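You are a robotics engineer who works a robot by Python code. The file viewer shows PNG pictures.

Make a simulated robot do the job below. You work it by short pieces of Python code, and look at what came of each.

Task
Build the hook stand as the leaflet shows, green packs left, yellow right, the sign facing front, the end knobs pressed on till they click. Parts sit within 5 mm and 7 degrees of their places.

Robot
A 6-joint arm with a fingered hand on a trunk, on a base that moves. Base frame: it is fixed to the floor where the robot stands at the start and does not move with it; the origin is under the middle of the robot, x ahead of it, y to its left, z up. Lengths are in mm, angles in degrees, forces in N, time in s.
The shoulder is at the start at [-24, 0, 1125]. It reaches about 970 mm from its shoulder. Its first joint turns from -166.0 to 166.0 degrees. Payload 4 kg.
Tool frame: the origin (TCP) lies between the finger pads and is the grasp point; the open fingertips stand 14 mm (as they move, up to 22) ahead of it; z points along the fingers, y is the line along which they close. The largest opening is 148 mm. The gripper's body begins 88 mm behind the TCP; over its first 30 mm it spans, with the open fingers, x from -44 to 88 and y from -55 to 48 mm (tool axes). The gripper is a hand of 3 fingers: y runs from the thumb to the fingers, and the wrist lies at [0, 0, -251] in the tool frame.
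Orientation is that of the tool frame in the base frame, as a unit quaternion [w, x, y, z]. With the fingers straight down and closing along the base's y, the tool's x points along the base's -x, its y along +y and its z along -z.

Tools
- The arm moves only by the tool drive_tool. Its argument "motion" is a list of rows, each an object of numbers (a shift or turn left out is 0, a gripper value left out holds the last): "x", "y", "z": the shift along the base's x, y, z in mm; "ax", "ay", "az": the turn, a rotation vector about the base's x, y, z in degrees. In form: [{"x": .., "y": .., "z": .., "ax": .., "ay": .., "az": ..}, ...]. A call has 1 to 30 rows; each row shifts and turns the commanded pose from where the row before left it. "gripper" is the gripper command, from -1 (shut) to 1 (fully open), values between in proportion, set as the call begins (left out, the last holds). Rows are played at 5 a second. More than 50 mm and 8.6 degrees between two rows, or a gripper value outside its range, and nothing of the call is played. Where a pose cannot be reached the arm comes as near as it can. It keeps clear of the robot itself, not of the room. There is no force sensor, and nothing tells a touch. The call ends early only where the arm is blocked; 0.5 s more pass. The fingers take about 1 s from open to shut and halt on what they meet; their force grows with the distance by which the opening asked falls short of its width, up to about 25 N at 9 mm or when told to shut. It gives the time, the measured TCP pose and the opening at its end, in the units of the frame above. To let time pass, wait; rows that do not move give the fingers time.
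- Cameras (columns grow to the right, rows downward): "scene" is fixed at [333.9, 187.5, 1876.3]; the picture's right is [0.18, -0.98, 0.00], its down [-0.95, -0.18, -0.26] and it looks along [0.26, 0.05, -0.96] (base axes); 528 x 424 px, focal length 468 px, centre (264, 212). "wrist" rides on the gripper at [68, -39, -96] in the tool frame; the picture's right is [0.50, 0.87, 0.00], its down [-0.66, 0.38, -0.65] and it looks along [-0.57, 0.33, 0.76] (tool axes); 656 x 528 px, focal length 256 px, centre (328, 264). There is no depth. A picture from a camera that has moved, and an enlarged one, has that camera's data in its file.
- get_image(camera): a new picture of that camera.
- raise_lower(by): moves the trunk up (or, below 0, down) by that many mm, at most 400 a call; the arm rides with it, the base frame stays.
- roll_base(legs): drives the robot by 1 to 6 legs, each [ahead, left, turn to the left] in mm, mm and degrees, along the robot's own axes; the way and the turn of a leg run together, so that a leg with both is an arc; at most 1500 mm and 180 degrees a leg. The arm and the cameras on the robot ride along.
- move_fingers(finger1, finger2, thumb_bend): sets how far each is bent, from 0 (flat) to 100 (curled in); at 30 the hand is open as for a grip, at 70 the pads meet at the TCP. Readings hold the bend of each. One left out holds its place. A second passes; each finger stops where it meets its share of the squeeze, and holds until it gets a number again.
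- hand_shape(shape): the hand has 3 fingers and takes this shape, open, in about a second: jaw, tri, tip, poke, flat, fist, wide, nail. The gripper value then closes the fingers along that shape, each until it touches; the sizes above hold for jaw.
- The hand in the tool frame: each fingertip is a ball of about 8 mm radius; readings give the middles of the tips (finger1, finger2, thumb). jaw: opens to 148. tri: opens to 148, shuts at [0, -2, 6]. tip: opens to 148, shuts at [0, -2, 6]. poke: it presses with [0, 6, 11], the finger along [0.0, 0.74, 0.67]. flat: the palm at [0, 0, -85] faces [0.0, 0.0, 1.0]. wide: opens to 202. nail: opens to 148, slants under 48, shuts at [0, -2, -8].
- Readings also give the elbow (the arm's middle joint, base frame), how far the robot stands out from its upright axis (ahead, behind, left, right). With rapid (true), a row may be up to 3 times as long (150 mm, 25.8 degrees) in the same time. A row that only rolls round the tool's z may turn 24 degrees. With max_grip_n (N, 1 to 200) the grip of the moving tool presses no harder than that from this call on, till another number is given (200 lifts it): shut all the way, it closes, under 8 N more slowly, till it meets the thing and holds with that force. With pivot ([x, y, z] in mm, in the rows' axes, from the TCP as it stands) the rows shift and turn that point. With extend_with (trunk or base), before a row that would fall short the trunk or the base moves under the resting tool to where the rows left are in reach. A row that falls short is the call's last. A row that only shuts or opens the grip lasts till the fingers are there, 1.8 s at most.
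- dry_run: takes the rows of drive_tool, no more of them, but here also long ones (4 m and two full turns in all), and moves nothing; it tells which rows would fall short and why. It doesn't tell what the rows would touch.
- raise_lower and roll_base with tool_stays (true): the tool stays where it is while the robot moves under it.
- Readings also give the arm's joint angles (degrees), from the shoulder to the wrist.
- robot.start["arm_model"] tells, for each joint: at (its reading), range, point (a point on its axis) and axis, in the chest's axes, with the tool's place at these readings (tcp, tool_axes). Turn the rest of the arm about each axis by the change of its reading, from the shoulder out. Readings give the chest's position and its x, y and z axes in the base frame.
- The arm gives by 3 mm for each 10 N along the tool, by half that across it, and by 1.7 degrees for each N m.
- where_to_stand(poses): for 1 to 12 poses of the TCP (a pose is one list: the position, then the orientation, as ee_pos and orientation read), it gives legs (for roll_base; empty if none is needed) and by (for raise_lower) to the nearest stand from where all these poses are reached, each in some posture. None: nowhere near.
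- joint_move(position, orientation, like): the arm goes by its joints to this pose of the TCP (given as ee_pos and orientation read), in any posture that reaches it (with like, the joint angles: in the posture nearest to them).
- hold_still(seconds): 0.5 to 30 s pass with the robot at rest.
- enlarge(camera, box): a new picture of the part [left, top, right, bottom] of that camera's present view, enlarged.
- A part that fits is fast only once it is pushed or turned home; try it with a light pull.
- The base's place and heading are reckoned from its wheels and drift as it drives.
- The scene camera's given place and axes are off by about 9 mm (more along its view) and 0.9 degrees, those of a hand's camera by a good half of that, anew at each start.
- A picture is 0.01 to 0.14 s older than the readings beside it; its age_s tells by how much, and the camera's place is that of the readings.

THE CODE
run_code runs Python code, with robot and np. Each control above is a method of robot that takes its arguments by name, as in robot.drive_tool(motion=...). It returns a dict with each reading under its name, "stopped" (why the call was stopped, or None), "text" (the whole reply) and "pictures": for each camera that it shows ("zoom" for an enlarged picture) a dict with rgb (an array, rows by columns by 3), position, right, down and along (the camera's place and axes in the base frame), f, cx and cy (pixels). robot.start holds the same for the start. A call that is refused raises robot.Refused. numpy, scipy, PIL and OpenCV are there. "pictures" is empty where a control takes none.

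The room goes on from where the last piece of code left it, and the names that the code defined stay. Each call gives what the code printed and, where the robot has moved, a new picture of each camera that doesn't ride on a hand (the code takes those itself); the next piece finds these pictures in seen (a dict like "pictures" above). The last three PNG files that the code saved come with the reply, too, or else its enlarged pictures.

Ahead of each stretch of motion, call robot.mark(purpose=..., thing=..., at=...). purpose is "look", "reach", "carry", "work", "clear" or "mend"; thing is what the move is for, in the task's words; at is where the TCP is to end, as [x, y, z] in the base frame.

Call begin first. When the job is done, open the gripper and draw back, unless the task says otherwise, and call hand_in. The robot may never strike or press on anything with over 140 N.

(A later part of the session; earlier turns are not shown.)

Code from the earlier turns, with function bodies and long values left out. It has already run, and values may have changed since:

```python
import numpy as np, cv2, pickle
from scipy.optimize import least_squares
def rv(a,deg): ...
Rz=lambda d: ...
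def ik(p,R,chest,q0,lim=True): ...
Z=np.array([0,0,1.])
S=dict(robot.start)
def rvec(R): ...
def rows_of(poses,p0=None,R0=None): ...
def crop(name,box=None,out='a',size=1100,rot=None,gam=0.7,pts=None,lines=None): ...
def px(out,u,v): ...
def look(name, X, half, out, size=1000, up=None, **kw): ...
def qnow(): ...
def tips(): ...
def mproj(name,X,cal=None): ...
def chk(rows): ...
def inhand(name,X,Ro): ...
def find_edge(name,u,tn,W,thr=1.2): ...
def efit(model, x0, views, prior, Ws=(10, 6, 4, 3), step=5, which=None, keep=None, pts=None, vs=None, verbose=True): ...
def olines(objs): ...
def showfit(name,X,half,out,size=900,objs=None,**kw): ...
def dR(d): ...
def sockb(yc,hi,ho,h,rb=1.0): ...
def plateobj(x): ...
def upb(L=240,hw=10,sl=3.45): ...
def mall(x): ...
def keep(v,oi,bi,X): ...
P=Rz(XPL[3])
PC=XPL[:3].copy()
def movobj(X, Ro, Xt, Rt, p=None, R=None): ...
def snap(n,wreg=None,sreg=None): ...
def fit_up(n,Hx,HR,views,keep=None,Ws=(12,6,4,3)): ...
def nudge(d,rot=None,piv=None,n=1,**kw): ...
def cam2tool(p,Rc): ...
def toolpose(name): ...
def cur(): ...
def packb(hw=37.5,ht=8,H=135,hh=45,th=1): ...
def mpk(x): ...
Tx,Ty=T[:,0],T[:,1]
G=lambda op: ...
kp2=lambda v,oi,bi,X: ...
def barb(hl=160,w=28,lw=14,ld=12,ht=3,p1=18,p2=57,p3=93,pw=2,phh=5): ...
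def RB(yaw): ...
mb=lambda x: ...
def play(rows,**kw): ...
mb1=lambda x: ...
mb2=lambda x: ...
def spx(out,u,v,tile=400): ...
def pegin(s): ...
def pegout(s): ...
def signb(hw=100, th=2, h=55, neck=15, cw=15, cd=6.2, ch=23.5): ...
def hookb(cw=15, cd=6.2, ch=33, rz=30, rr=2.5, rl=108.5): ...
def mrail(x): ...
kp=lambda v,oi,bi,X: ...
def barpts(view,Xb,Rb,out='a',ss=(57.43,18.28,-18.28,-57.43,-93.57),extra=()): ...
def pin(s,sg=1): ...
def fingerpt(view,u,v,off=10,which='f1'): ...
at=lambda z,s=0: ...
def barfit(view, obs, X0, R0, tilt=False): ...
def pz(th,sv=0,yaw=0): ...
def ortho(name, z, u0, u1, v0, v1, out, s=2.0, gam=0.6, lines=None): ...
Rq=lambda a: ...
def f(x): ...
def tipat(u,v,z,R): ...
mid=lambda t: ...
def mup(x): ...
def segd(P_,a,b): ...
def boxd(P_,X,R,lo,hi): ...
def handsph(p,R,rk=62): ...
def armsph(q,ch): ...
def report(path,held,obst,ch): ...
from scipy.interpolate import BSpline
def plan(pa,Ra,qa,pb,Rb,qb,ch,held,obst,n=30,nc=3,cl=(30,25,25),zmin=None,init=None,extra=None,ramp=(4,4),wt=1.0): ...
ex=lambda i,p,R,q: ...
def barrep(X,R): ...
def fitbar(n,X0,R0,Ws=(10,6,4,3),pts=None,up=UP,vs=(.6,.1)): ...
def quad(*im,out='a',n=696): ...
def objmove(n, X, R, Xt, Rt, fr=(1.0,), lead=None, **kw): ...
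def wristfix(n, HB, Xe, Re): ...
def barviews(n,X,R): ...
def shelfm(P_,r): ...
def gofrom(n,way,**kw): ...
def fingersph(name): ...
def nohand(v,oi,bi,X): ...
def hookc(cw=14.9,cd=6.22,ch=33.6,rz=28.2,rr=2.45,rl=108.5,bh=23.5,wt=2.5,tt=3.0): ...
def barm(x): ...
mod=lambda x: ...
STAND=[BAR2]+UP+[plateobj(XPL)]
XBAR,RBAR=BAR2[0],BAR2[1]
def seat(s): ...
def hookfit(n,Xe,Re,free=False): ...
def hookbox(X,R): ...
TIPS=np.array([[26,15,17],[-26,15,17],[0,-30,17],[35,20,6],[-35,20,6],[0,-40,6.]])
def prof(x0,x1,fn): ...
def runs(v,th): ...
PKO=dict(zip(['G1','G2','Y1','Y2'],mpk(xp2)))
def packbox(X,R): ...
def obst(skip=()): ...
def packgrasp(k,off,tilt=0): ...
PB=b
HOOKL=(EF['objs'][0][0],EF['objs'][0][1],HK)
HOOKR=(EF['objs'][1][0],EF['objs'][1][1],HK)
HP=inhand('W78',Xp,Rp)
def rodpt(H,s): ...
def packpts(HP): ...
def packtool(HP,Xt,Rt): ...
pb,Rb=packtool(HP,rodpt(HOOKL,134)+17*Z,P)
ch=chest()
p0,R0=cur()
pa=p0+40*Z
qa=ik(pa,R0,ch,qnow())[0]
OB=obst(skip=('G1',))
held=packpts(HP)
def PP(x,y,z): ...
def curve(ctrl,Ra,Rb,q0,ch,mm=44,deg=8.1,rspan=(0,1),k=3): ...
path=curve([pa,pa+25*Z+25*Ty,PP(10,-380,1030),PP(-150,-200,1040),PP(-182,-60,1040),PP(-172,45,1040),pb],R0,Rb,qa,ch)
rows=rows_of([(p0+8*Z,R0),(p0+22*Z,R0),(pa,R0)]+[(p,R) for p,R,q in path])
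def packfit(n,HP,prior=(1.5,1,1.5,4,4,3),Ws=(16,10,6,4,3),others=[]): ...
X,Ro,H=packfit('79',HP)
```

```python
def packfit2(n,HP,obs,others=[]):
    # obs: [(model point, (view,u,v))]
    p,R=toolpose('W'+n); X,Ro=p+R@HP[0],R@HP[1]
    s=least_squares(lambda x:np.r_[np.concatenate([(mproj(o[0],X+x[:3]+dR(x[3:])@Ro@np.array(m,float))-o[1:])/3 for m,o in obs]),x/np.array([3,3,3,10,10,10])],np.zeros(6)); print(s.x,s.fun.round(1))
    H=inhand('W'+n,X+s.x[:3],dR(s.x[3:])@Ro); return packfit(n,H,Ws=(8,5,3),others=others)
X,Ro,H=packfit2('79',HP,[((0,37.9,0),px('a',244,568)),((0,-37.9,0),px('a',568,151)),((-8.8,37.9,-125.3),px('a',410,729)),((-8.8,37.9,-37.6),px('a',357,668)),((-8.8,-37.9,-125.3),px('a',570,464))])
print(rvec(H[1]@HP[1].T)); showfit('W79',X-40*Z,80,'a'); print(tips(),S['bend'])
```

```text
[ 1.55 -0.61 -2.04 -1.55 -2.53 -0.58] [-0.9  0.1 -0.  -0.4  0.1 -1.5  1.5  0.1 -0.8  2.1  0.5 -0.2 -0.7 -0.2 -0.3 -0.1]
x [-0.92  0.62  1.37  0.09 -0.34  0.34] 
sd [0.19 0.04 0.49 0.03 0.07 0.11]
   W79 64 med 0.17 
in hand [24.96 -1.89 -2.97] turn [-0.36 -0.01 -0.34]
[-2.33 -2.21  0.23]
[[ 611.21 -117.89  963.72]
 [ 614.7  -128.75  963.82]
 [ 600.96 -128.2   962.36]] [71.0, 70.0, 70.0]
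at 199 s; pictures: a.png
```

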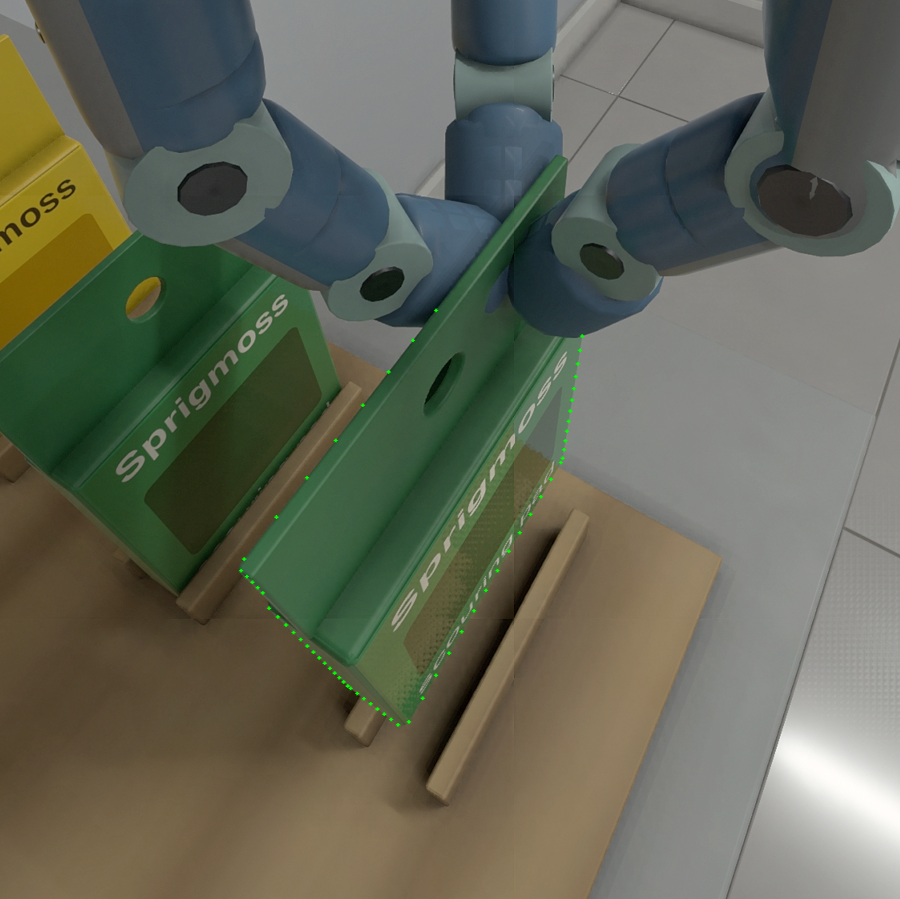

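```python
HP=H; held=packpts(HP)
pb,Rb=packtool(HP,rodpt(HOOKL,134)+17*Z,P); pa,Ra=cur()
path=curve([pa,pa+25*Z+25*Ty,PP(10,-380,1030),PP(-150,-200,1040),PP(-184,-60,1040),PP(-178,45,1040),pb],Ra,Rb,qnow(),ch)
rows=rows_of([(p,R) for p,R,q in path]); chk(rows); print(max(q[2] for p,R,q in path))
play(rows)
snap('80',sreg=[0,90,270,300]); crop('W80',[0,0,2624,2112],'a',1200); look('S80',XBAR-60*P[:,0]-30*Z,170,'b')
```

```text
20 rows; max 42.3 1.3
every row is in reach
fingertips at the last pose, as now bent (base frame): [[418.0, 589.0, 1034.0], [417.0, 577.0, 1034.0], [405.0, 583.0, 1033.0]]
140.48955991935907
t 203.6 p [ 414.17  581.9  1038.41] z [-0.046, 0.037, -0.998] y [0.998, -0.035, -0.047] gap 0.0 q [-41.7  13.5 107.7  -2.2  52.7  61.1] stop None
at 204 s; pictures: scene, a.png, b.png
```

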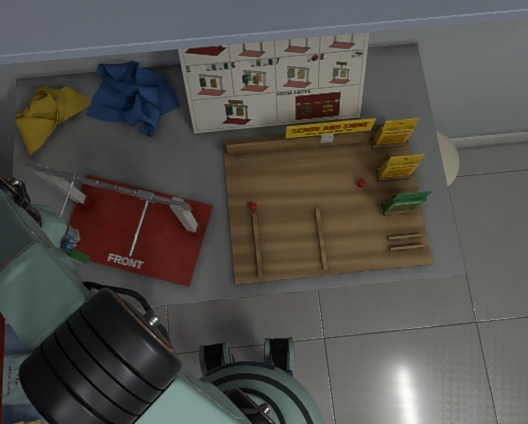

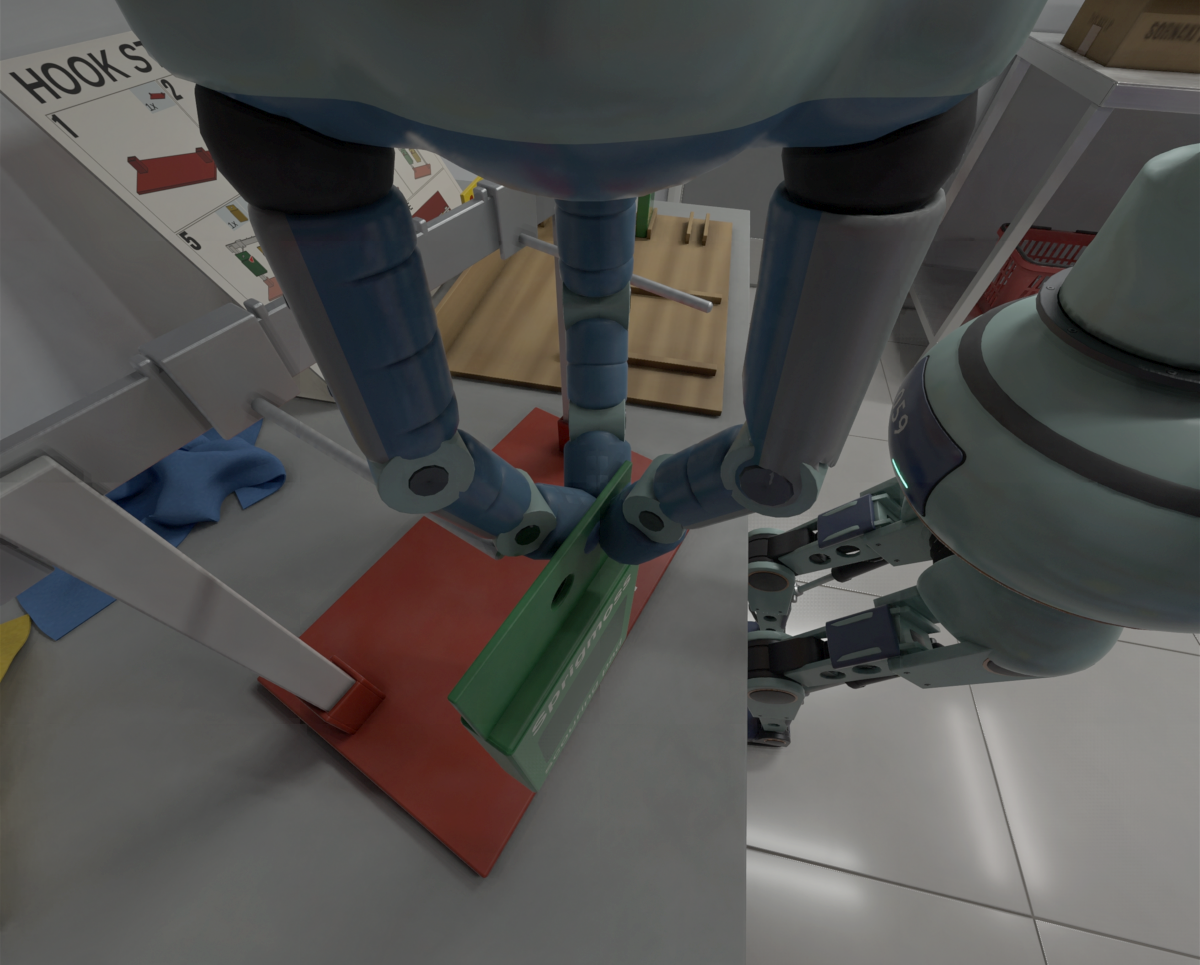

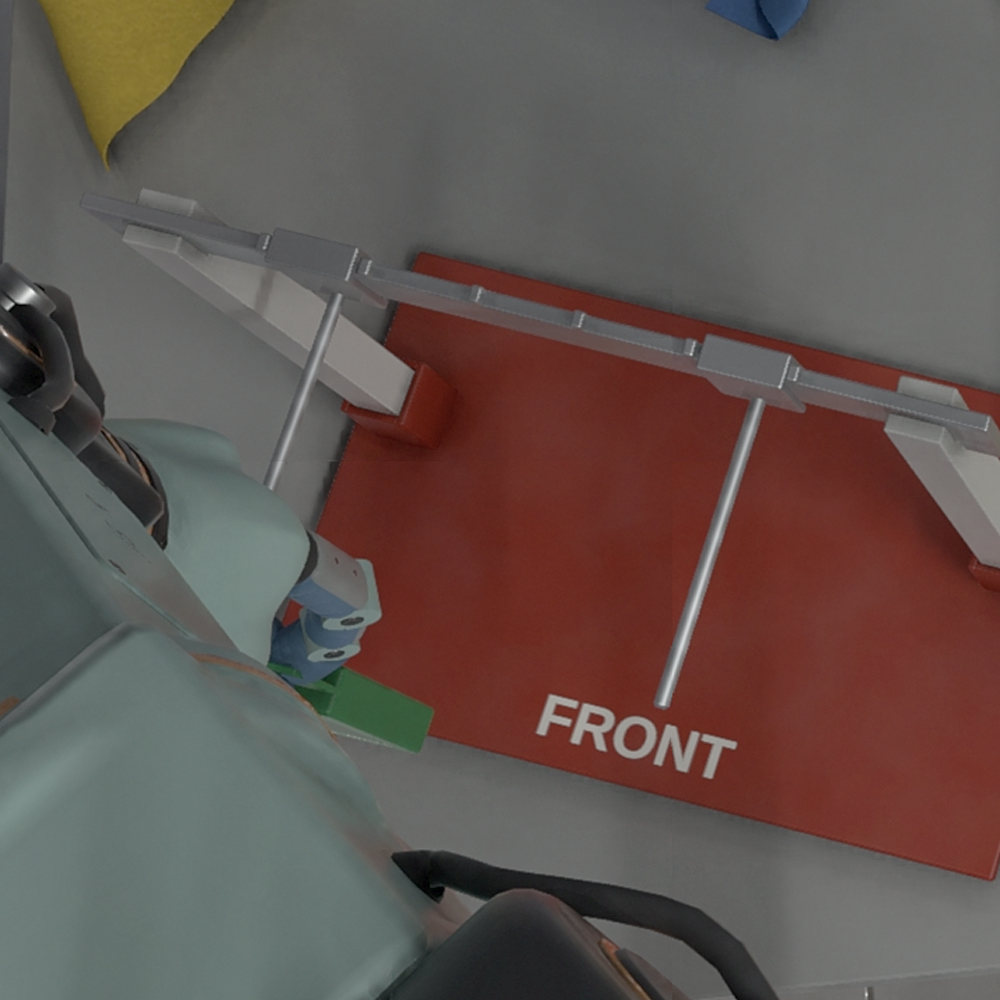

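```python
ALL=STAND+[HOOKL,HOOKR]
efit(lambda x:ALL,[0.],['W80'],[1],Ws=(20,12,6,4,3),vs=(1.5,.25),step=2)
showfit('W80',XBAR+P@[-70,60,-50],110,'a',1100)
X,Ro,H=packfit('80',HP,Ws=(30,16,8,5,3))
hole=X+Ro@[0,0,-17]; print('hole rel rod',HOOKL[1].T@(hole-rodpt(HOOKL,0)),P.T@rvec(Ro@P.T))
showfit('W80',X-30*Z,70,'b',1000,objs=[(X,Ro,PB),HOOKL])
```

```text
x [0.] 
sd [1.]
   W80 191 med 0.75 [ 1.76  1.3   0.09 -0.16  0.26 -0.06]
x [-1.19  0.16  0.89  1.04 -0.18  0.79] 
sd [0.15 0.06 0.46 0.03 0.06 0.09]
   W80 65 med 0.2 
in hand [25.11 -3.13 -3.79] turn [-0.11  1.01 -0.84]
hole rel rod [-134.47    0.46    0.11] [0.64 0.43 0.69]
at 204 s; pictures: a.png, b.png
```

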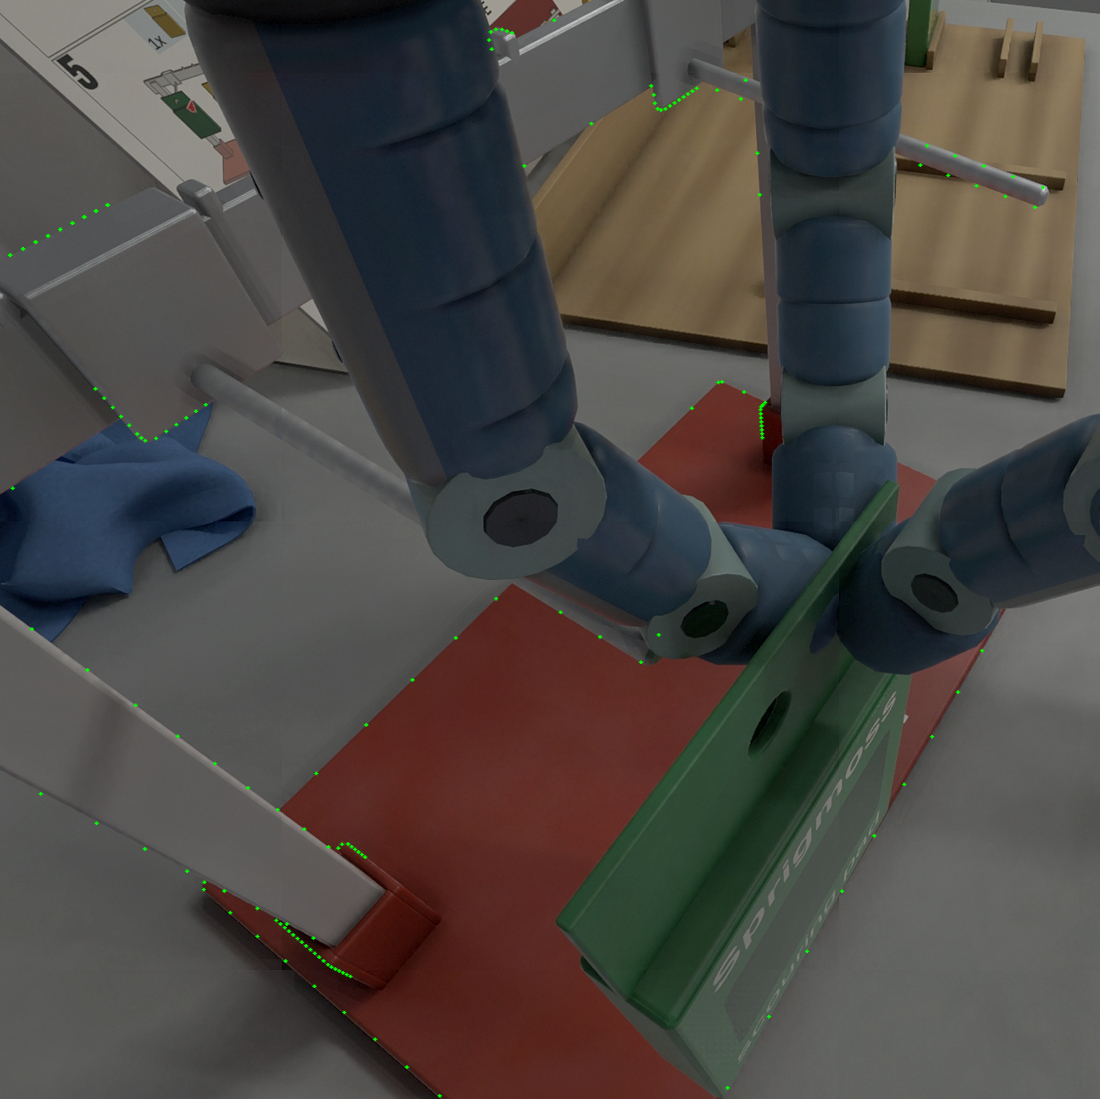

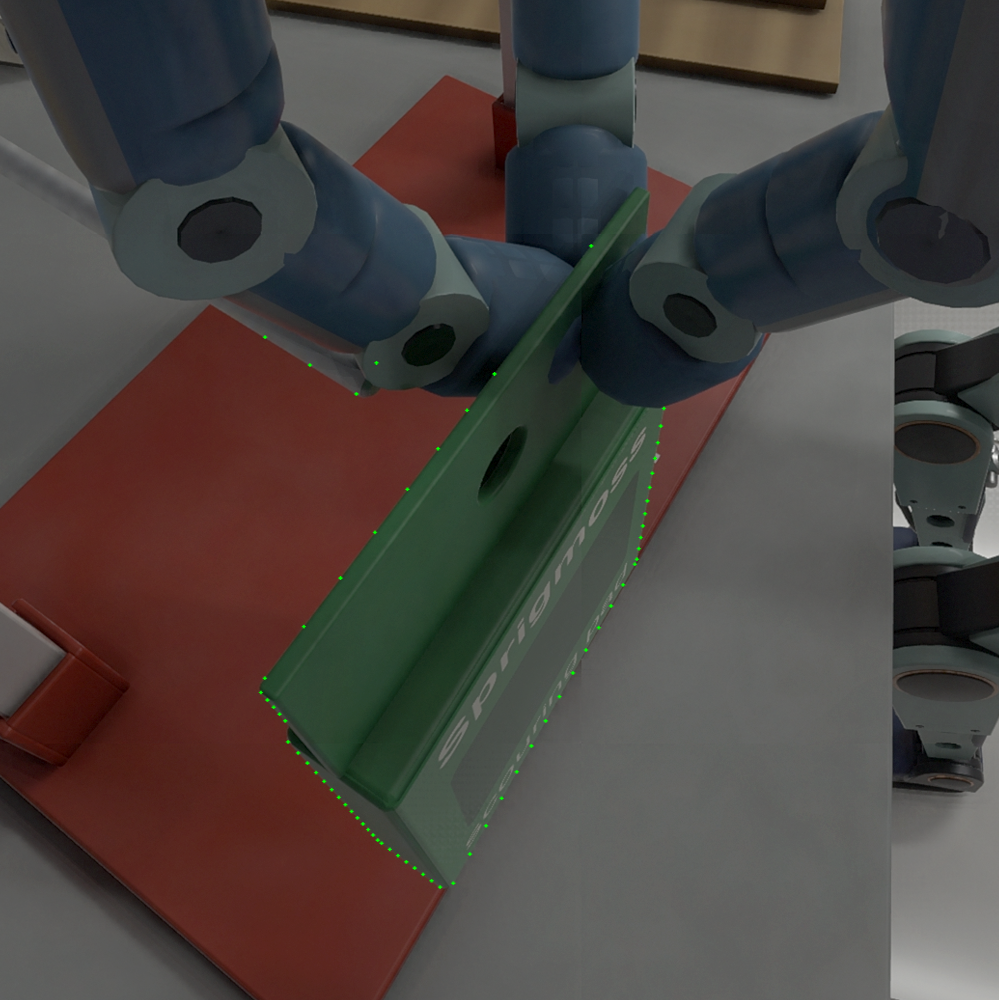

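```python
HP=H
def holego(n,X,Ro,HOOK,ss,dz=None,Rt=None,**kw):
    p,R=toolpose('W'+n); way=[]; hole=X+Ro@[0,0,-17]
    for i,s in enumerate(ss):
        Rn=Ro if Rt is None else Rt
        way.append(movobj(hole,Ro,rodpt(HOOK,s)+(0 if dz is None else dz[i])*Z,Rn,p,R))
    return gofrom(n,way,**kw)
holego('80',X,Ro,HOOKL,[124,114,104],dz=[.3,.3,.3])
snap('81'); efit(lambda x:ALL,[0.],['W81'],[1],Ws=(20,12,6,4,3),vs=(1.5,.25),step=2)
X,Ro,H=packfit('81',HP); hole=X+Ro@[0,0,-17]; print('hole rel rod',HOOKL[1].T@(hole-rodpt(HOOKL,0)),P.T@rvec(Ro@P.T))
showfit('W81',X-15*Z+20*P[:,0],60,'b',1000,objs=[(X,Ro,PB),HOOKL])
```

```text
t 204.7 p [ 445.9   580.84 1039.  ] z [-0.042, 0.039, -0.998] y [0.998, -0.034, -0.044] gap 0.0 q [-38.4  15.1 104.6  -1.7  53.9  57.5] stop None
x [0.] 
sd [1.]
   W81 194 med 0.82 [-0.8  -0.06 -0.22 -0.13  0.16  0.1 ]
x [ 0.08 -0.01 -0.22 -0.01  0.03  0.02] 
sd [0.15 0.06 0.45 0.03 0.06 0.09]
   W81 65 med 0.17 
in hand [25.09 -3.03 -3.57] turn [ 0.03 -0.01 -0.02]
hole rel rod [-104.83   -0.     -0.6 ] [0.79 0.16 0.92]
at 205 s; pictures: scene, b.png
```

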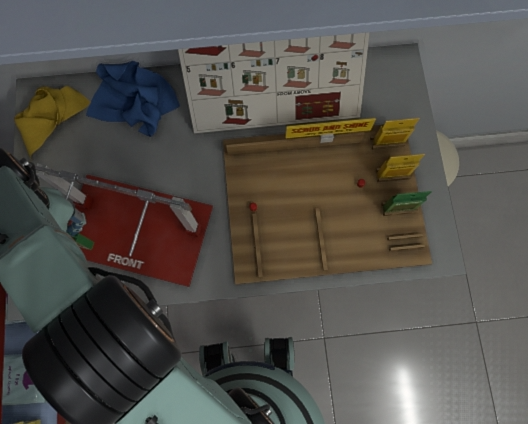

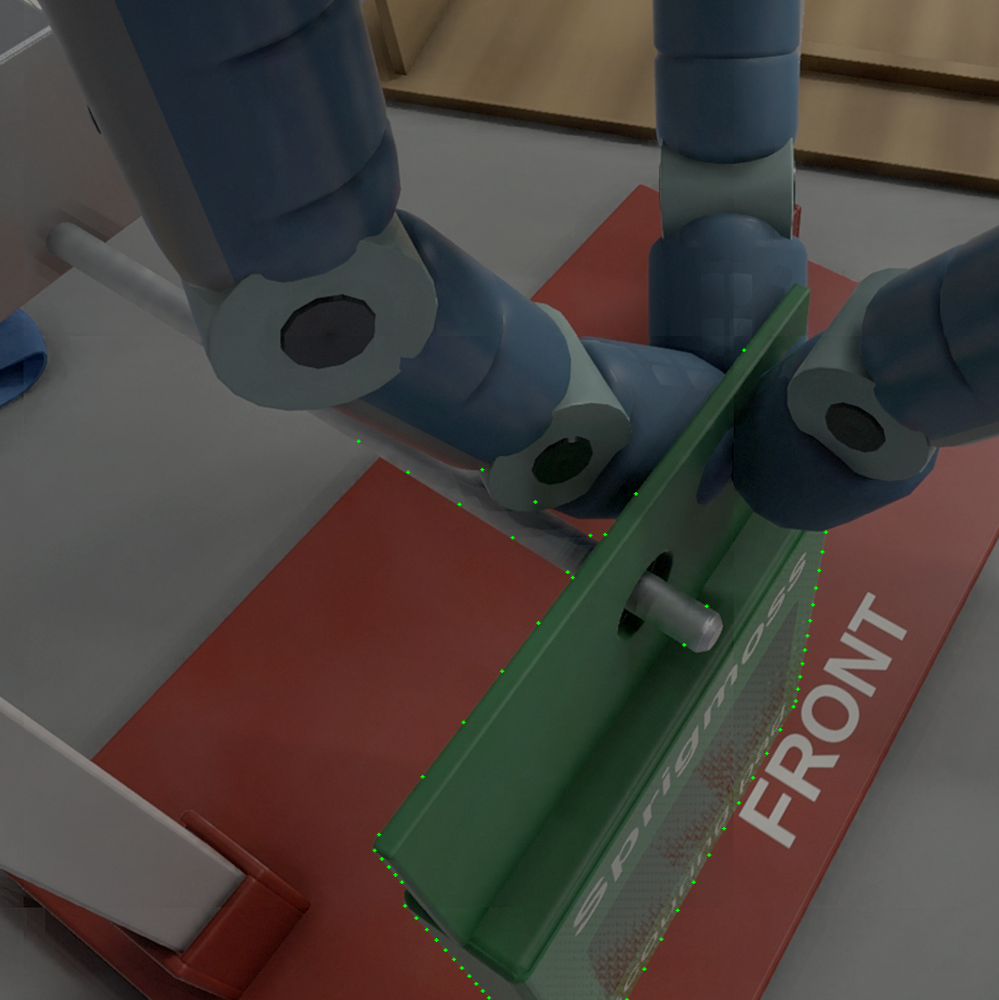

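```python
HP=H
def sof(HOOK,d): return (d+P[:,0]@(rodpt(HOOK,0)-XBAR))/(P[:,0]@HOOK[1][:,0])
s=sof(HOOKL,38.3); print(s)
holego('81',X,Ro,HOOKL,[90,68,48,s,s],dz=[0,0,0,-.5,-2.8],Rt=rv(Z,-.9)@Ro)
snap('82',sreg=[0,90,270,300]); efit(lambda x:ALL,[0.],['W82'],[1],Ws=(20,12,6,4,3),vs=(1.5,.25),step=2)
X,Ro,H=packfit('82',HP); hole=X+Ro@[0,0,-17]; print('hole rel rod',HOOKL[1].T@(hole-rodpt(HOOKL,0)),P.T@rvec(Ro@P.T),P.T@(hole-XBAR))
showfit('W82',X-15*Z+10*P[:,0],80,'b',1000,objs=[(X,Ro,PB)]+ALL)
```

```text
38.75899316829702
t 206.2 p [ 509.25  576.79 1039.72] z [-0.041, 0.04, -0.998] y [0.998, -0.048, -0.043] gap 0.0 q [-31.9  19.9  96.2  -0.8  57.5  51.3] stop None
x [0.] 
sd [1.]
   W82 261 med 0.63 [ 1.55  0.11 -0.28 -0.2   0.21  0.02]
x [ 0.08  0.11 -0.02 -0.2  -0.03  0.01] 
sd [0.16 0.06 0.49 0.04 0.07 0.09]
   W82 64 med 0.18 
in hand [25.2  -2.96 -3.55] turn [-0.04 -0.2   0.  ]
hole rel rod [-38.71   0.05  -1.78] [0.52 0.11 0.04] [-38.2   75.39 -26.48]
at 206 s; pictures: scene, b.png
```

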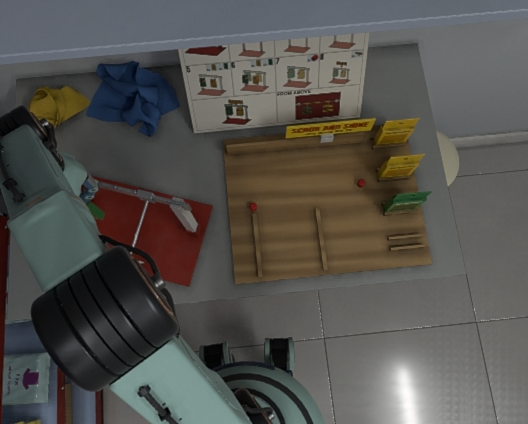

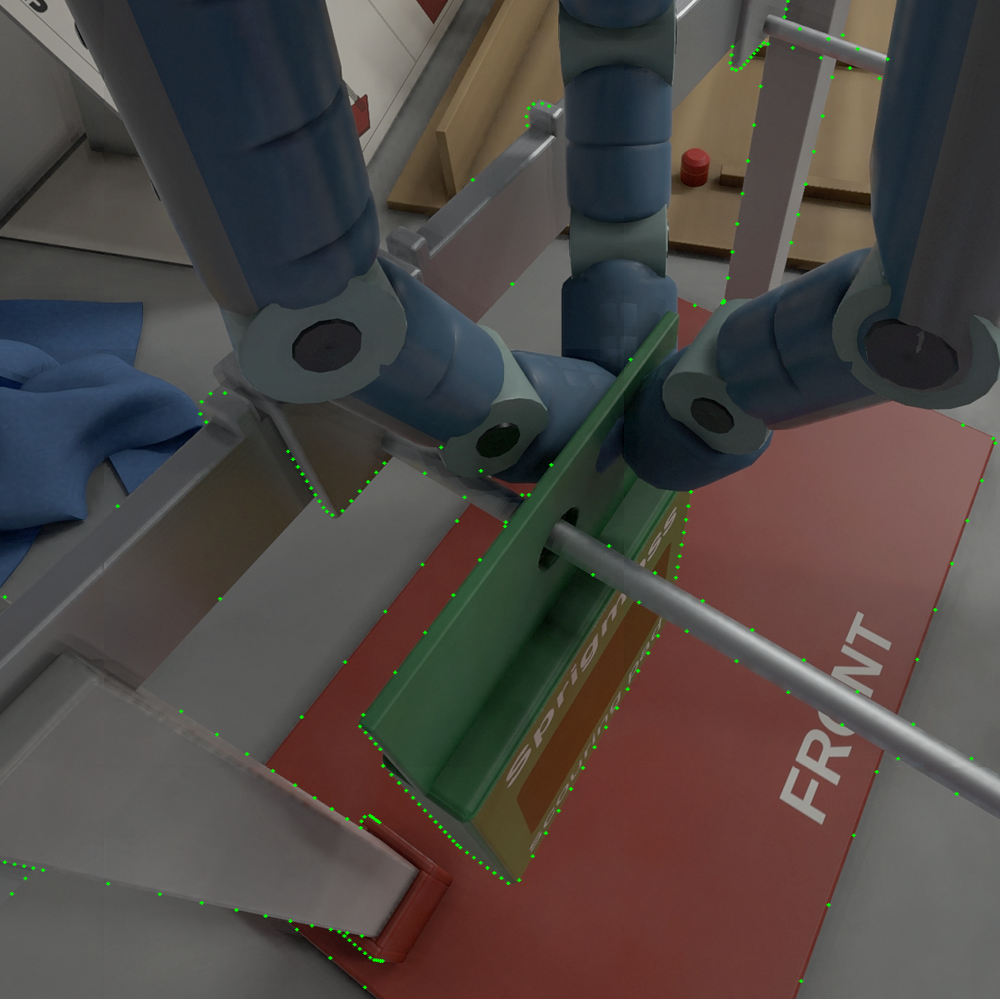

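```python
nudge(-1.7*Z)
robot.mark(purpose='clear',thing='green pack (back)',at=[509,577,1068])
play([{},{}],gripper=G(16),max_grip_n=200)
print(tips(),S['bend'])
snap('83'); efit(lambda x:ALL,[0.],['W83'],[1],Ws=(20,12,6,4,3),vs=(1.5,.25),step=2)
X,Ro,H=packfit('83',HP); hole=X+Ro@[0,0,-17]; print('hole rel rod',HOOKL[1].T@(hole-rodpt(HOOKL,0)),P.T@rvec(Ro@P.T),P.T@(hole-XBAR))
showfit('W83',X-15*Z+10*P[:,0],80,'b',1000,objs=[(X,Ro,PB)]+ALL)
```

```text
t 206.9 p [ 510.61  575.27 1038.55] z [-0.039, 0.039, -0.998] y [0.998, -0.048, -0.041] gap 0.0 q [-31.9  20.   96.4  -0.8  57.2  51.3] stop None
t 208.2 p [ 510.53  575.2  1038.73] z [-0.039, 0.039, -0.998] y [0.998, -0.048, -0.041] gap 15.8 q [-31.9  19.9  96.4  -0.8  57.2  51.3] stop None
[[ 517.88  587.5  1032.32]
 [ 517.83  561.45 1032.5 ]
 [ 494.47  576.69 1033.81]] [66.0, 66.0, 66.0]
x [0.] 
sd [1.]
   W83 278 med 0.72 [-0.54  1.03 -1.03 -0.08  0.21  0.1 ]
x [ 0.22  0.78 -0.45 -0.76 -1.08 -2.23] 
sd [0.06 0.05 0.15 0.03 0.04 0.06]
   W83 73 med 0.19 
in hand [25.86 -2.83 -3.1 ] turn [-1.19 -0.61  2.22]
hole rel rod [-39.04   0.19  -4.03] [ 0.1  -1.1  -2.13] [-38.47  75.47 -28.75]
at 208 s; pictures: scene, b.png
```

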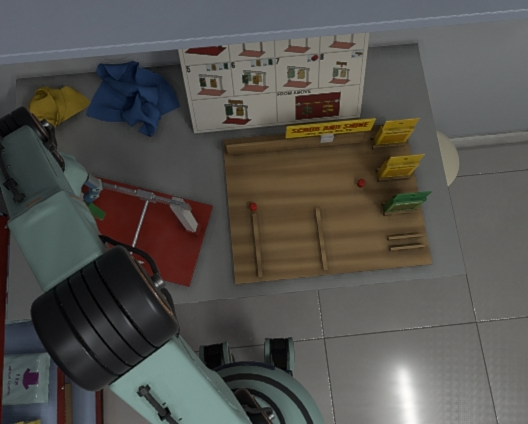

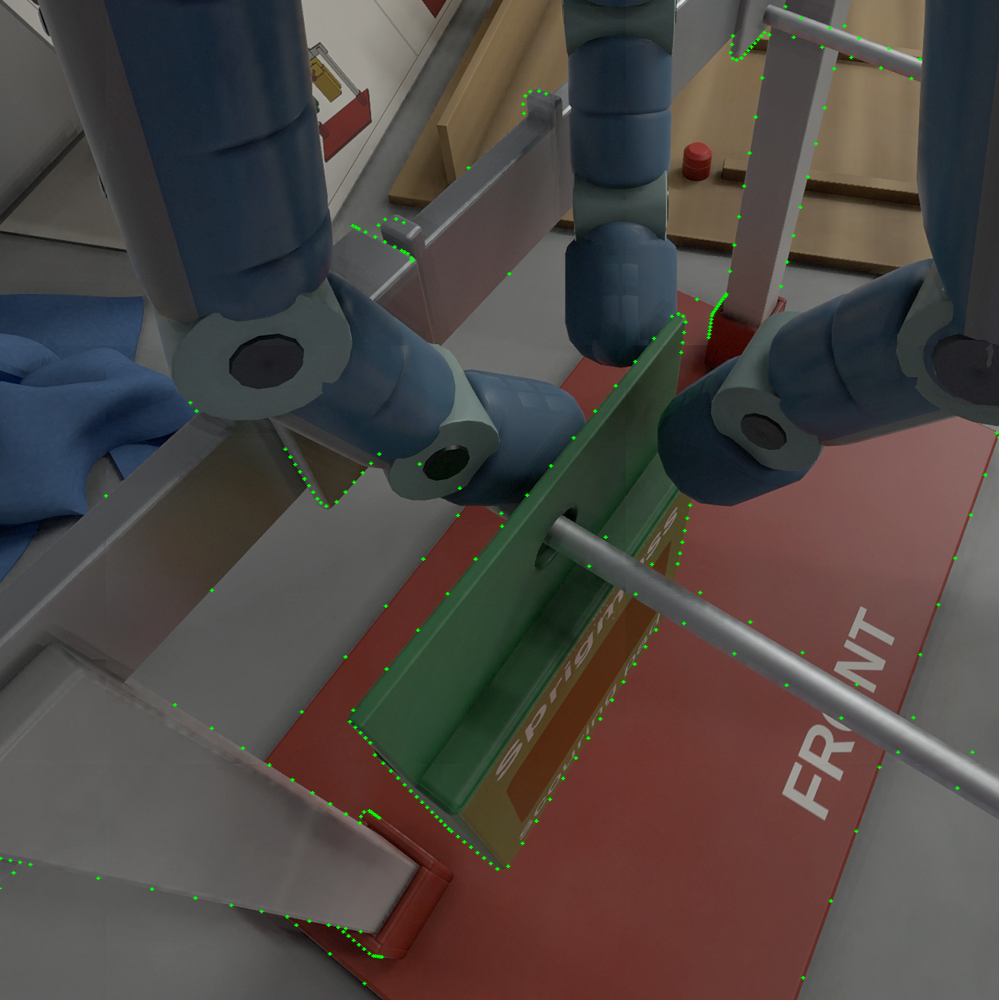

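```python
HUNG={'G1':(X,Ro,PB)}; PK0=dict(PKO); PKO['G1']=(X,Ro,PB)
p0,R0=cur(); pg,Rg=packgrasp('Y1',25); print(P.T@(pg-PC)+[0,0,807.8]); ph=pg+28*Z
pa=p0+30*Z
path=curve([pa,pa+22*Z-8*P[:,0]-10*P[:,1],PP(-55,-60,1095),PP(-45,-200,1090),PP(110,-400,1040),ph+45*Z+30*Ty,ph],R0,Rg,qnow(),ch)
OB=obst(); report(path,TIPS,OB,ch)
rows=rows_of([(p0+6*Z,R0),(p0+17*Z,R0),(pa,R0)]+[(p,R) for p,R,q in path]); chk(rows)
```

```text
[ 246.76 -540.23  928.37]
0 [ -40.   38. 1080.] q [-32.  16.  96.  -1.  62.  51.] held 20 hand 22 arm 217 self 202 shelf 26 zmin 1062 vmax 466
1 [ -47.   -3. 1091.] q [-29.  10. 102.  -1.  61.  48.] held 33 hand 34 arm 229 self 202 shelf 26 zmin 1072 vmax 430
2 [ -50.  -46. 1093.] q [-26.   5. 108.  -1.  60.  43.] held 33 hand 35 arm 230 self 202 shelf 31 zmin 1075 vmax 391
3 [ -50.  -89. 1093.] q [-21.   1. 114.  -0.  59.  37.] held 36 hand 37 arm 230 self 202 shelf 40 zmin 1075 vmax 351
4 [ -46. -132. 1091.] q [-16.  -3. 118.   0.  58.  30.] held 32 hand 37 arm 229 self 202 shelf 48 zmin 1073 vmax 309
5 [ -36. -173. 1088.] q [ -9.  -4. 120.   1.  57.  22.] held 26 hand 33 arm 226 self 202 shelf 54 zmin 1069 vmax 266
6 [ -19. -213. 1082.] q [ -2.  -4. 121.   2.  56.  13.] held 26 hand 26 arm 225 self 202 shelf 57 zmin 1064 vmax 223
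7 [   1. -250. 1075.] q [  5.  -3. 121.   3.  56.   4.] held 56 hand 42 arm 228 self 202 shelf 59 zmin 1057 vmax 181
8 [  25. -285. 1067.] q [ 11.   0. 119.   3.  55.  -4.] held 95 hand 76 arm 236 self 202 shelf 60 zmin 1050 vmax 139
9 [  51. -319. 1059.] q [ 17.   4. 115.   4.  54. -11.] held 136 hand 115 arm 248 self 202 shelf 62 zmin 1042 vmax 98
10 [  77. -352. 1051.] q [ 21.   8. 111.   4.  54. -17.] held 176 hand 147 arm 265 self 202 shelf 59 zmin 1033 vmax 58
11 [ 105. -384. 1042.] q [ 25.  13. 106.   4.  55. -23.] held 176 hand 170 arm 286 self 202 shelf 57 zmin 1024 vmax 18
12 [ 134. -414. 1033.] q [ 28.  18. 101.   5.  56. -27.] held 148 hand 140 arm 303 self 202 shelf 55 zmin 1015 vmax -21
13 [ 164. -444. 1023.] q [ 31.  23.  94.   5.  57. -31.] held 112 hand 107 arm 284 self 202 shelf 52 zmin 1006 vmax -59
14 [ 193. -474. 1011.] q [ 34.  29.  86.   5.  59. -34.] held 76 hand 81 arm 264 self 202 shelf 56 zmin 994 vmax -97
15 [ 220. -503.  994.] q [ 36.  35.  79.   5.  61. -37.] held 46 hand 64 arm 243 self 202 shelf 61 zmin 977 vmax -134
16 [ 242. -530.  970.] q [ 37.  41.  71.   5.  62. -40.] held 26 hand 45 arm 224 self 202 shelf 67 zmin 953 vmax -168
17 [ 247. -540.  956.] q [ 38.  43.  70.   5.  61. -41.] held 18 hand 34 arm 218 self 202 shelf 73 zmin 939 vmax -179
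21 rows; max 43.2 1.5
every row is in reach
fingertips at the last pose, as now bent (base frame): [[761.0, -14.0, 950.0], [770.0, -40.0, 950.0], [743.0, -33.0, 950.0]]
at 208 s; pictures: scene
```

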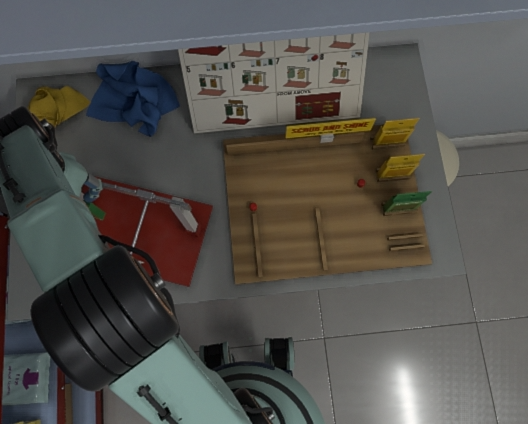

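```python
play(rows[:3])
snap('84'); efit(lambda x:ALL,[0.],['W84'],[1],Ws=(20,12,6,4,3),vs=(1.5,.25),step=2)
def hungfit(views,X,Ro,others,Ws=(16,10,6,4,3),prior=(2,1,1,2,2,5),keep=None):
    x=efit(lambda x:[(X+x[:3],dR(x[3:])@Ro,PB)]+others,np.zeros(6),views,prior,Ws=Ws,step=1.5,which=[0],keep=keep)
    X,Ro=X+x[:3],dR(x[3:])@Ro; print('hole',P.T@(X+Ro@[0,0,-17]-XBAR),'turn',P.T@rvec(Ro@P.T)); return X,Ro
X,Ro=hungfit(['W84'],X,Ro,ALL); showfit('W84',X-15*Z+10*P[:,0],90,'b',1000,objs=[(X,Ro,PB)]+ALL)
```

```text
t 209.4 p [ 511.28  575.39 1066.93] z [-0.043, 0.041, -0.998] y [0.998, -0.049, -0.045] gap 16.5 q [-32.1  18.1  94.   -0.8  61.4  51.4] stop None
x [0.] 
sd [1.]
   W84 338 med 0.76 [-0.58  0.93  1.14 -0.13  0.02  0.18]
x [-0.19 -0.16  0.63 -0.06  0.07  0.07] 
sd [0.07 0.06 0.21 0.04 0.05 0.07]
   W84 75 med 0.14 
hole [-38.66  75.28 -28.12] turn [ 0.04 -1.03 -2.05]
at 209 s; pictures: scene, b.png
```

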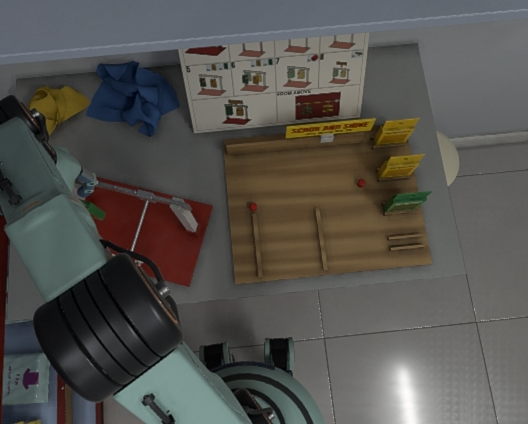

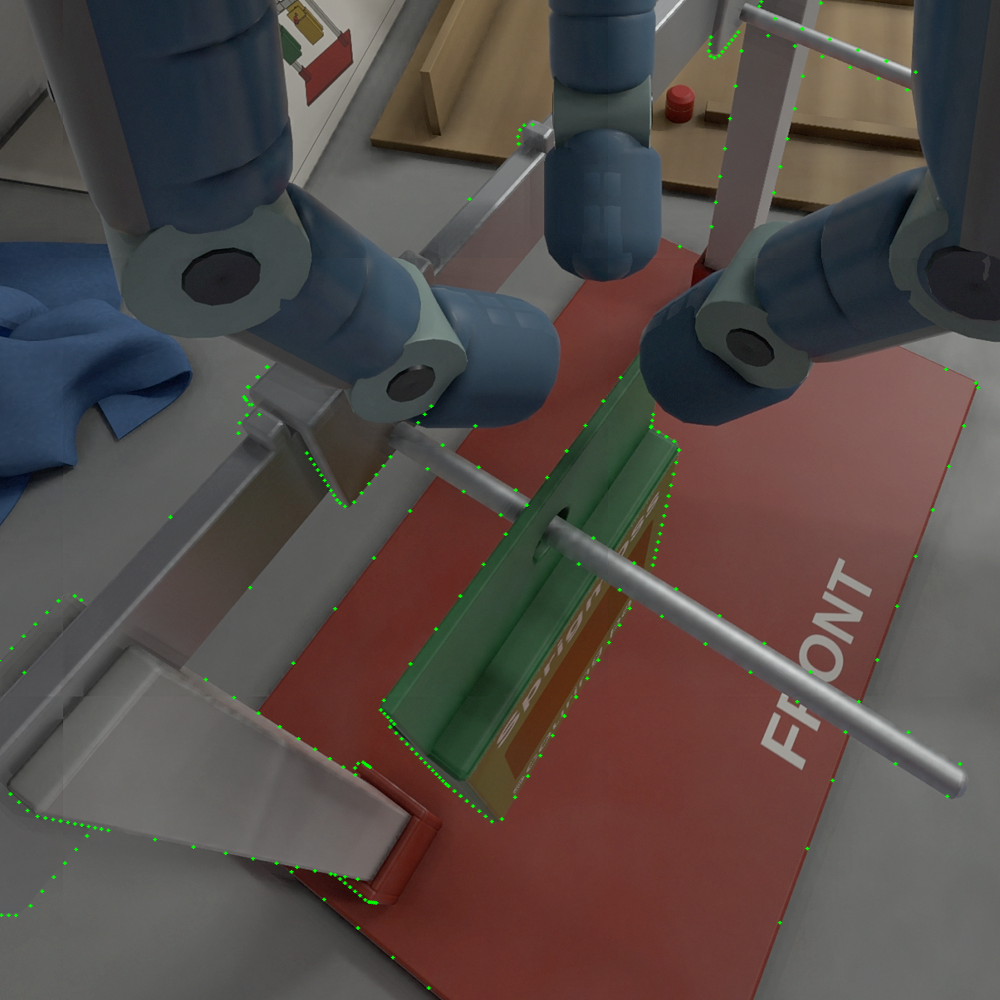

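```python
PKO['G1']=(X,Ro,PB)
robot.mark(purpose='reach',thing='yellow pack (back)',at=[float(v) for v in pg])
play(rows[3:],gripper=G(40))
snap('85'); X,R,b=PKO['Y1']
OTH=[PKO['G2'],PKO['Y2']]
x=efit(lambda x:[(X+x[:3],Rz(x[3])@R,PB)]+OTH,np.zeros(4),['W85'],[3,3,3,2],Ws=(24,14,8,5,3),step=2,which=[0])
Xp,Rp=X+x[:3],Rz(x[3])@R; print(inhand('W85',Xp,Rp)[0]); showfit('W85',Xp-30*Z,110,'a')
```

```text
t 213.4 p [757.29 -29.25 955.8 ] z [-0.009, 0.0, -1.0] y [0.958, 0.286, -0.008] gap 39.7 q [ 37.9  43.5  69.3   5.1  61.8 -40.3] stop None
x [-0.3   0.94 -0.52 -0.04] 
sd [0.09 0.09 0.21 0.07]
   W85 78 med 0.34 
[-25.03  -0.68  24.91]
at 213 s; pictures: scene, a.png
```

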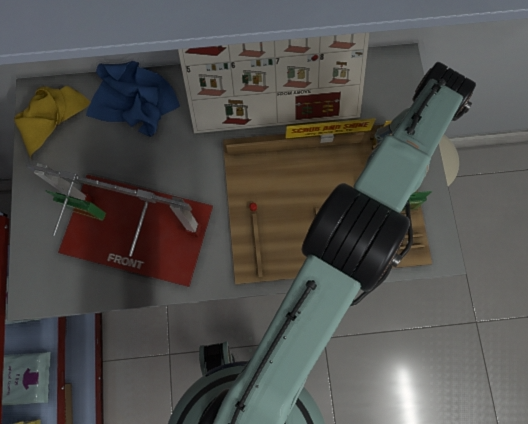

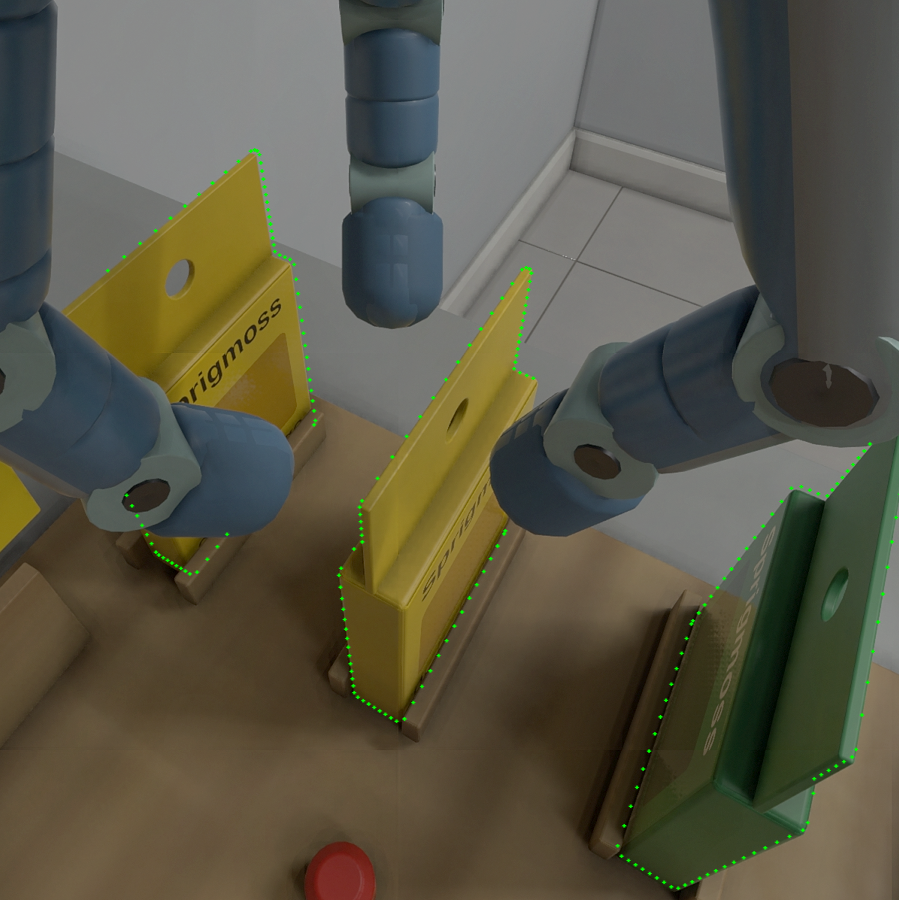

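```python
def packdown(n,Xp,Rp,want):
    p,R=toolpose('W'+n); Rt=Rp@np.array([[0,1,0],[1,0,0],[0,0,-1.]]) if abs(R[2,2])>.995 else R
    pt=Xp-Rt@np.array(want,float); d=pt-p
    gofrom(n,[(p+d*[1,1,.45],Rt),(p+d*[1,1,.85],Rt),(pt,Rt)],gripper=G(26))
    play([{}],gripper=-1,max_grip_n=12)
packdown('85',Xp,Rp,[-25,-2.5,-3.5])
HP=(np.array([-25,-2.5,-3.5]),np.array([[0,1,0],[1,0,0],[0,0,-1.]]))
snap('86'); X,Ro,H=packfit('86',HP,others=OTH); showfit('W86',X-30*Z,90,'a')
```

```text
t 214.5 p [758.99 -27.65 926.83] z [0.001, 0.002, -1.0] y [0.957, 0.292, 0.001] gap 27.3 q [ 37.5  45.4  70.5   5.5  58.2 -41. ] stop None
t 215.8 p [758.9  -27.77 926.85] z [0.001, 0.002, -1.0] y [0.957, 0.291, 0.002] gap 1.7 q [ 37.6  45.4  70.5   5.5  58.2 -41. ] stop None
x [-0.55 -0.13  0.93  0.03  0.25 -0.73] 
sd [0.16 0.22 0.2  0.1  0.07 0.07]
   W86 68 med 0.17 
in hand [-24.96  -3.06  -4.44] turn [0.23 0.1  0.73]
at 216 s; pictures: scene, a.png
```

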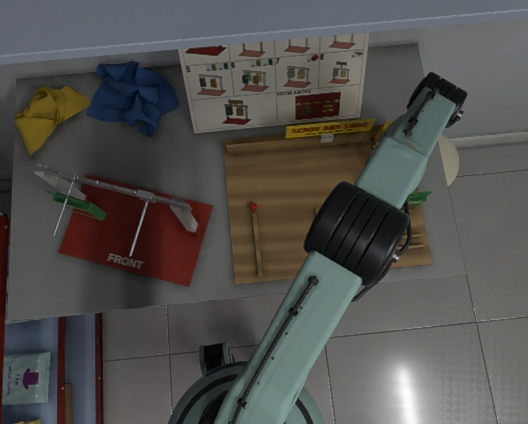

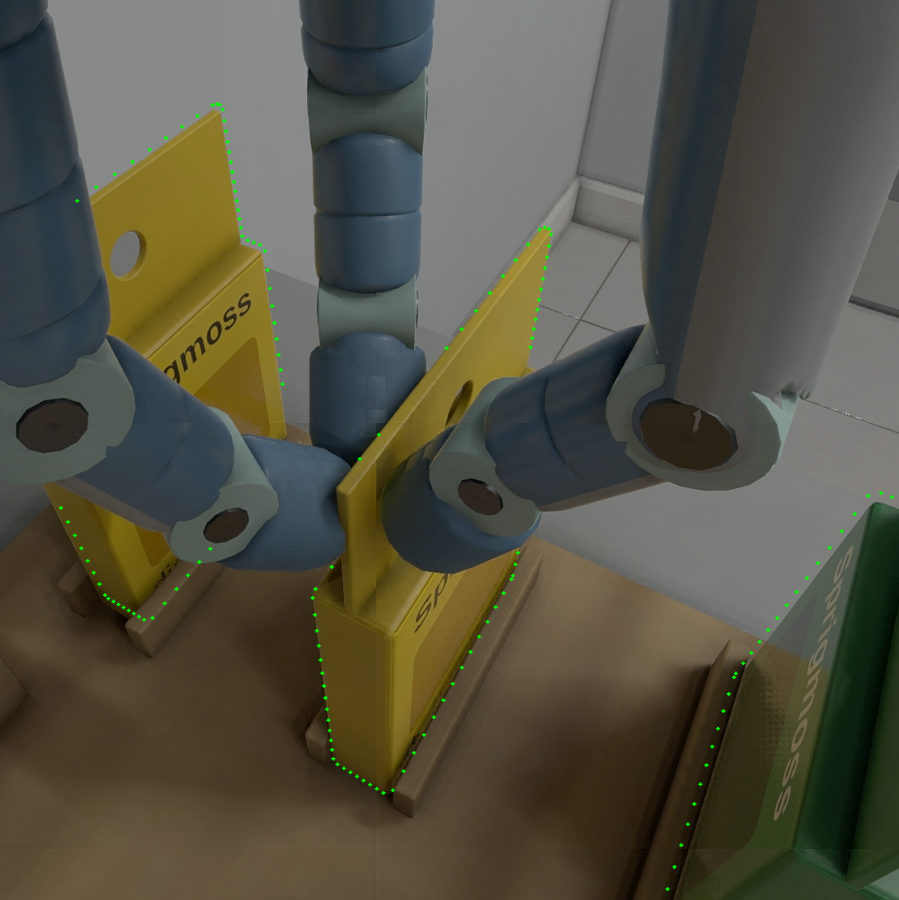

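```python
HP=H; held=packpts(HP); p0,R0=cur(); pa=p0+40*Z
pb,Rb=packtool(HP,rodpt(HOOKR,134)+17*Z,P); OB=obst(skip=('Y1',))
path=curve([pa,pa+30*Z+30*Ty,PP(150,-390,1040),PP(-30,-290,1042),PP(-165,-190,1042),PP(-180,-70,1040),pb],R0,Rb,qnow(),ch); report(path,held,OB,ch)
rows=rows_of([(p0+8*Z,R0),(p0+22*Z,R0),(pa,R0)]+[(p,R) for p,R,q in path]); chk(rows)
```

```text
0 [ 242. -526.  978.] q [ 37.  40.  72.   5.  62. -40.] held 65 hand 54 arm 226 self 188 shelf 64 zmin 857 vmax -165
1 [ 223. -495.  997.] q [ 35.  35.  78.   5.  61. -37.] held 57 hand 78 arm 241 self 188 shelf 58 zmin 876 vmax -128
2 [ 199. -464. 1011.] q [ 32.  29.  86.   5.  59. -33.] held 47 hand 108 arm 257 self 188 shelf 53 zmin 890 vmax -90
3 [ 172. -433. 1021.] q [ 30.  24.  93.   5.  57. -30.] held 59 hand 125 arm 275 self 188 shelf 49 zmin 901 vmax -52
4 [ 143. -405. 1029.] q [ 27.  19. 100.   4.  55. -26.] held 90 hand 142 arm 294 self 188 shelf 51 zmin 909 vmax -14
5 [ 111. -378. 1035.] q [ 24.  13. 107.   4.  53. -22.] held 123 hand 161 arm 277 self 188 shelf 60 zmin 914 vmax 23
6 [  78. -354. 1038.] q [ 21.   9. 113.   4.  51. -17.] held 157 hand 140 arm 254 self 188 shelf 69 zmin 918 vmax 58
7 [  43. -331. 1040.] q [ 18.   4. 119.   3.  50. -12.] held 163 hand 116 arm 236 self 188 shelf 84 zmin 920 vmax 92
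8 [   8. -309. 1041.] q [ 14.  -1. 125.   2.  48.  -6.] held 136 hand 84 arm 221 self 188 shelf 97 zmin 921 vmax 126
9 [ -28. -287. 1042.] q [  9.  -5. 131.   2.  47.   1.] held 116 hand 61 arm 211 self 188 shelf 112 zmin 921 vmax 159
10 [ -62. -263. 1042.] q [  3. -10. 135.   0.  47.   9.] held 106 hand 51 arm 207 self 188 shelf 129 zmin 921 vmax 194
11 [ -95. -238. 1042.] q [ -5. -13. 139.  -1.  47.  19.] held 109 hand 62 arm 208 self 188 shelf 146 zmin 921 vmax 230
12 [-124. -208. 1042.] q [-14. -14. 140.  -3.  47.  30.] held 117 hand 70 arm 212 self 187 shelf 159 zmin 921 vmax 268
13 [-148. -174. 1041.] q [-23. -14. 140.  -4.  47.  42.] held 87 hand 39 arm 220 self 179 shelf 168 zmin 921 vmax 309
14 [-163. -135. 1041.] q [-32. -11. 138.  -6.  47.  52.] held 63 hand 19 arm 211 self 187 shelf 169 zmin 920 vmax 351
15 [-166.  -93. 1040.] q [-37.  -6. 133.  -7.  47.  59.] held 48 hand 29 arm 205 self 188 shelf 160 zmin 919 vmax 391
16 [-145.  -58. 1039.] q [-38.   0. 126.  -7.  48.  60.] held 32 hand 19 arm 201 self 188 shelf 137 zmin 918 vmax 417
17 [-131.  -50. 1038.] q [-36.   2. 124.  -6.  48.  59.] held 18 hand 12 arm 199 self 188 shelf 126 zmin 917 vmax 420
21 rows; max 41.7 1.4
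every row is in reach
fingertips at the last pose, as now bent (base frame): [[415.0, 489.0, 1032.0], [414.0, 474.0, 1031.0], [399.0, 481.0, 1031.0]]
at 216 s; pictures: scene
```

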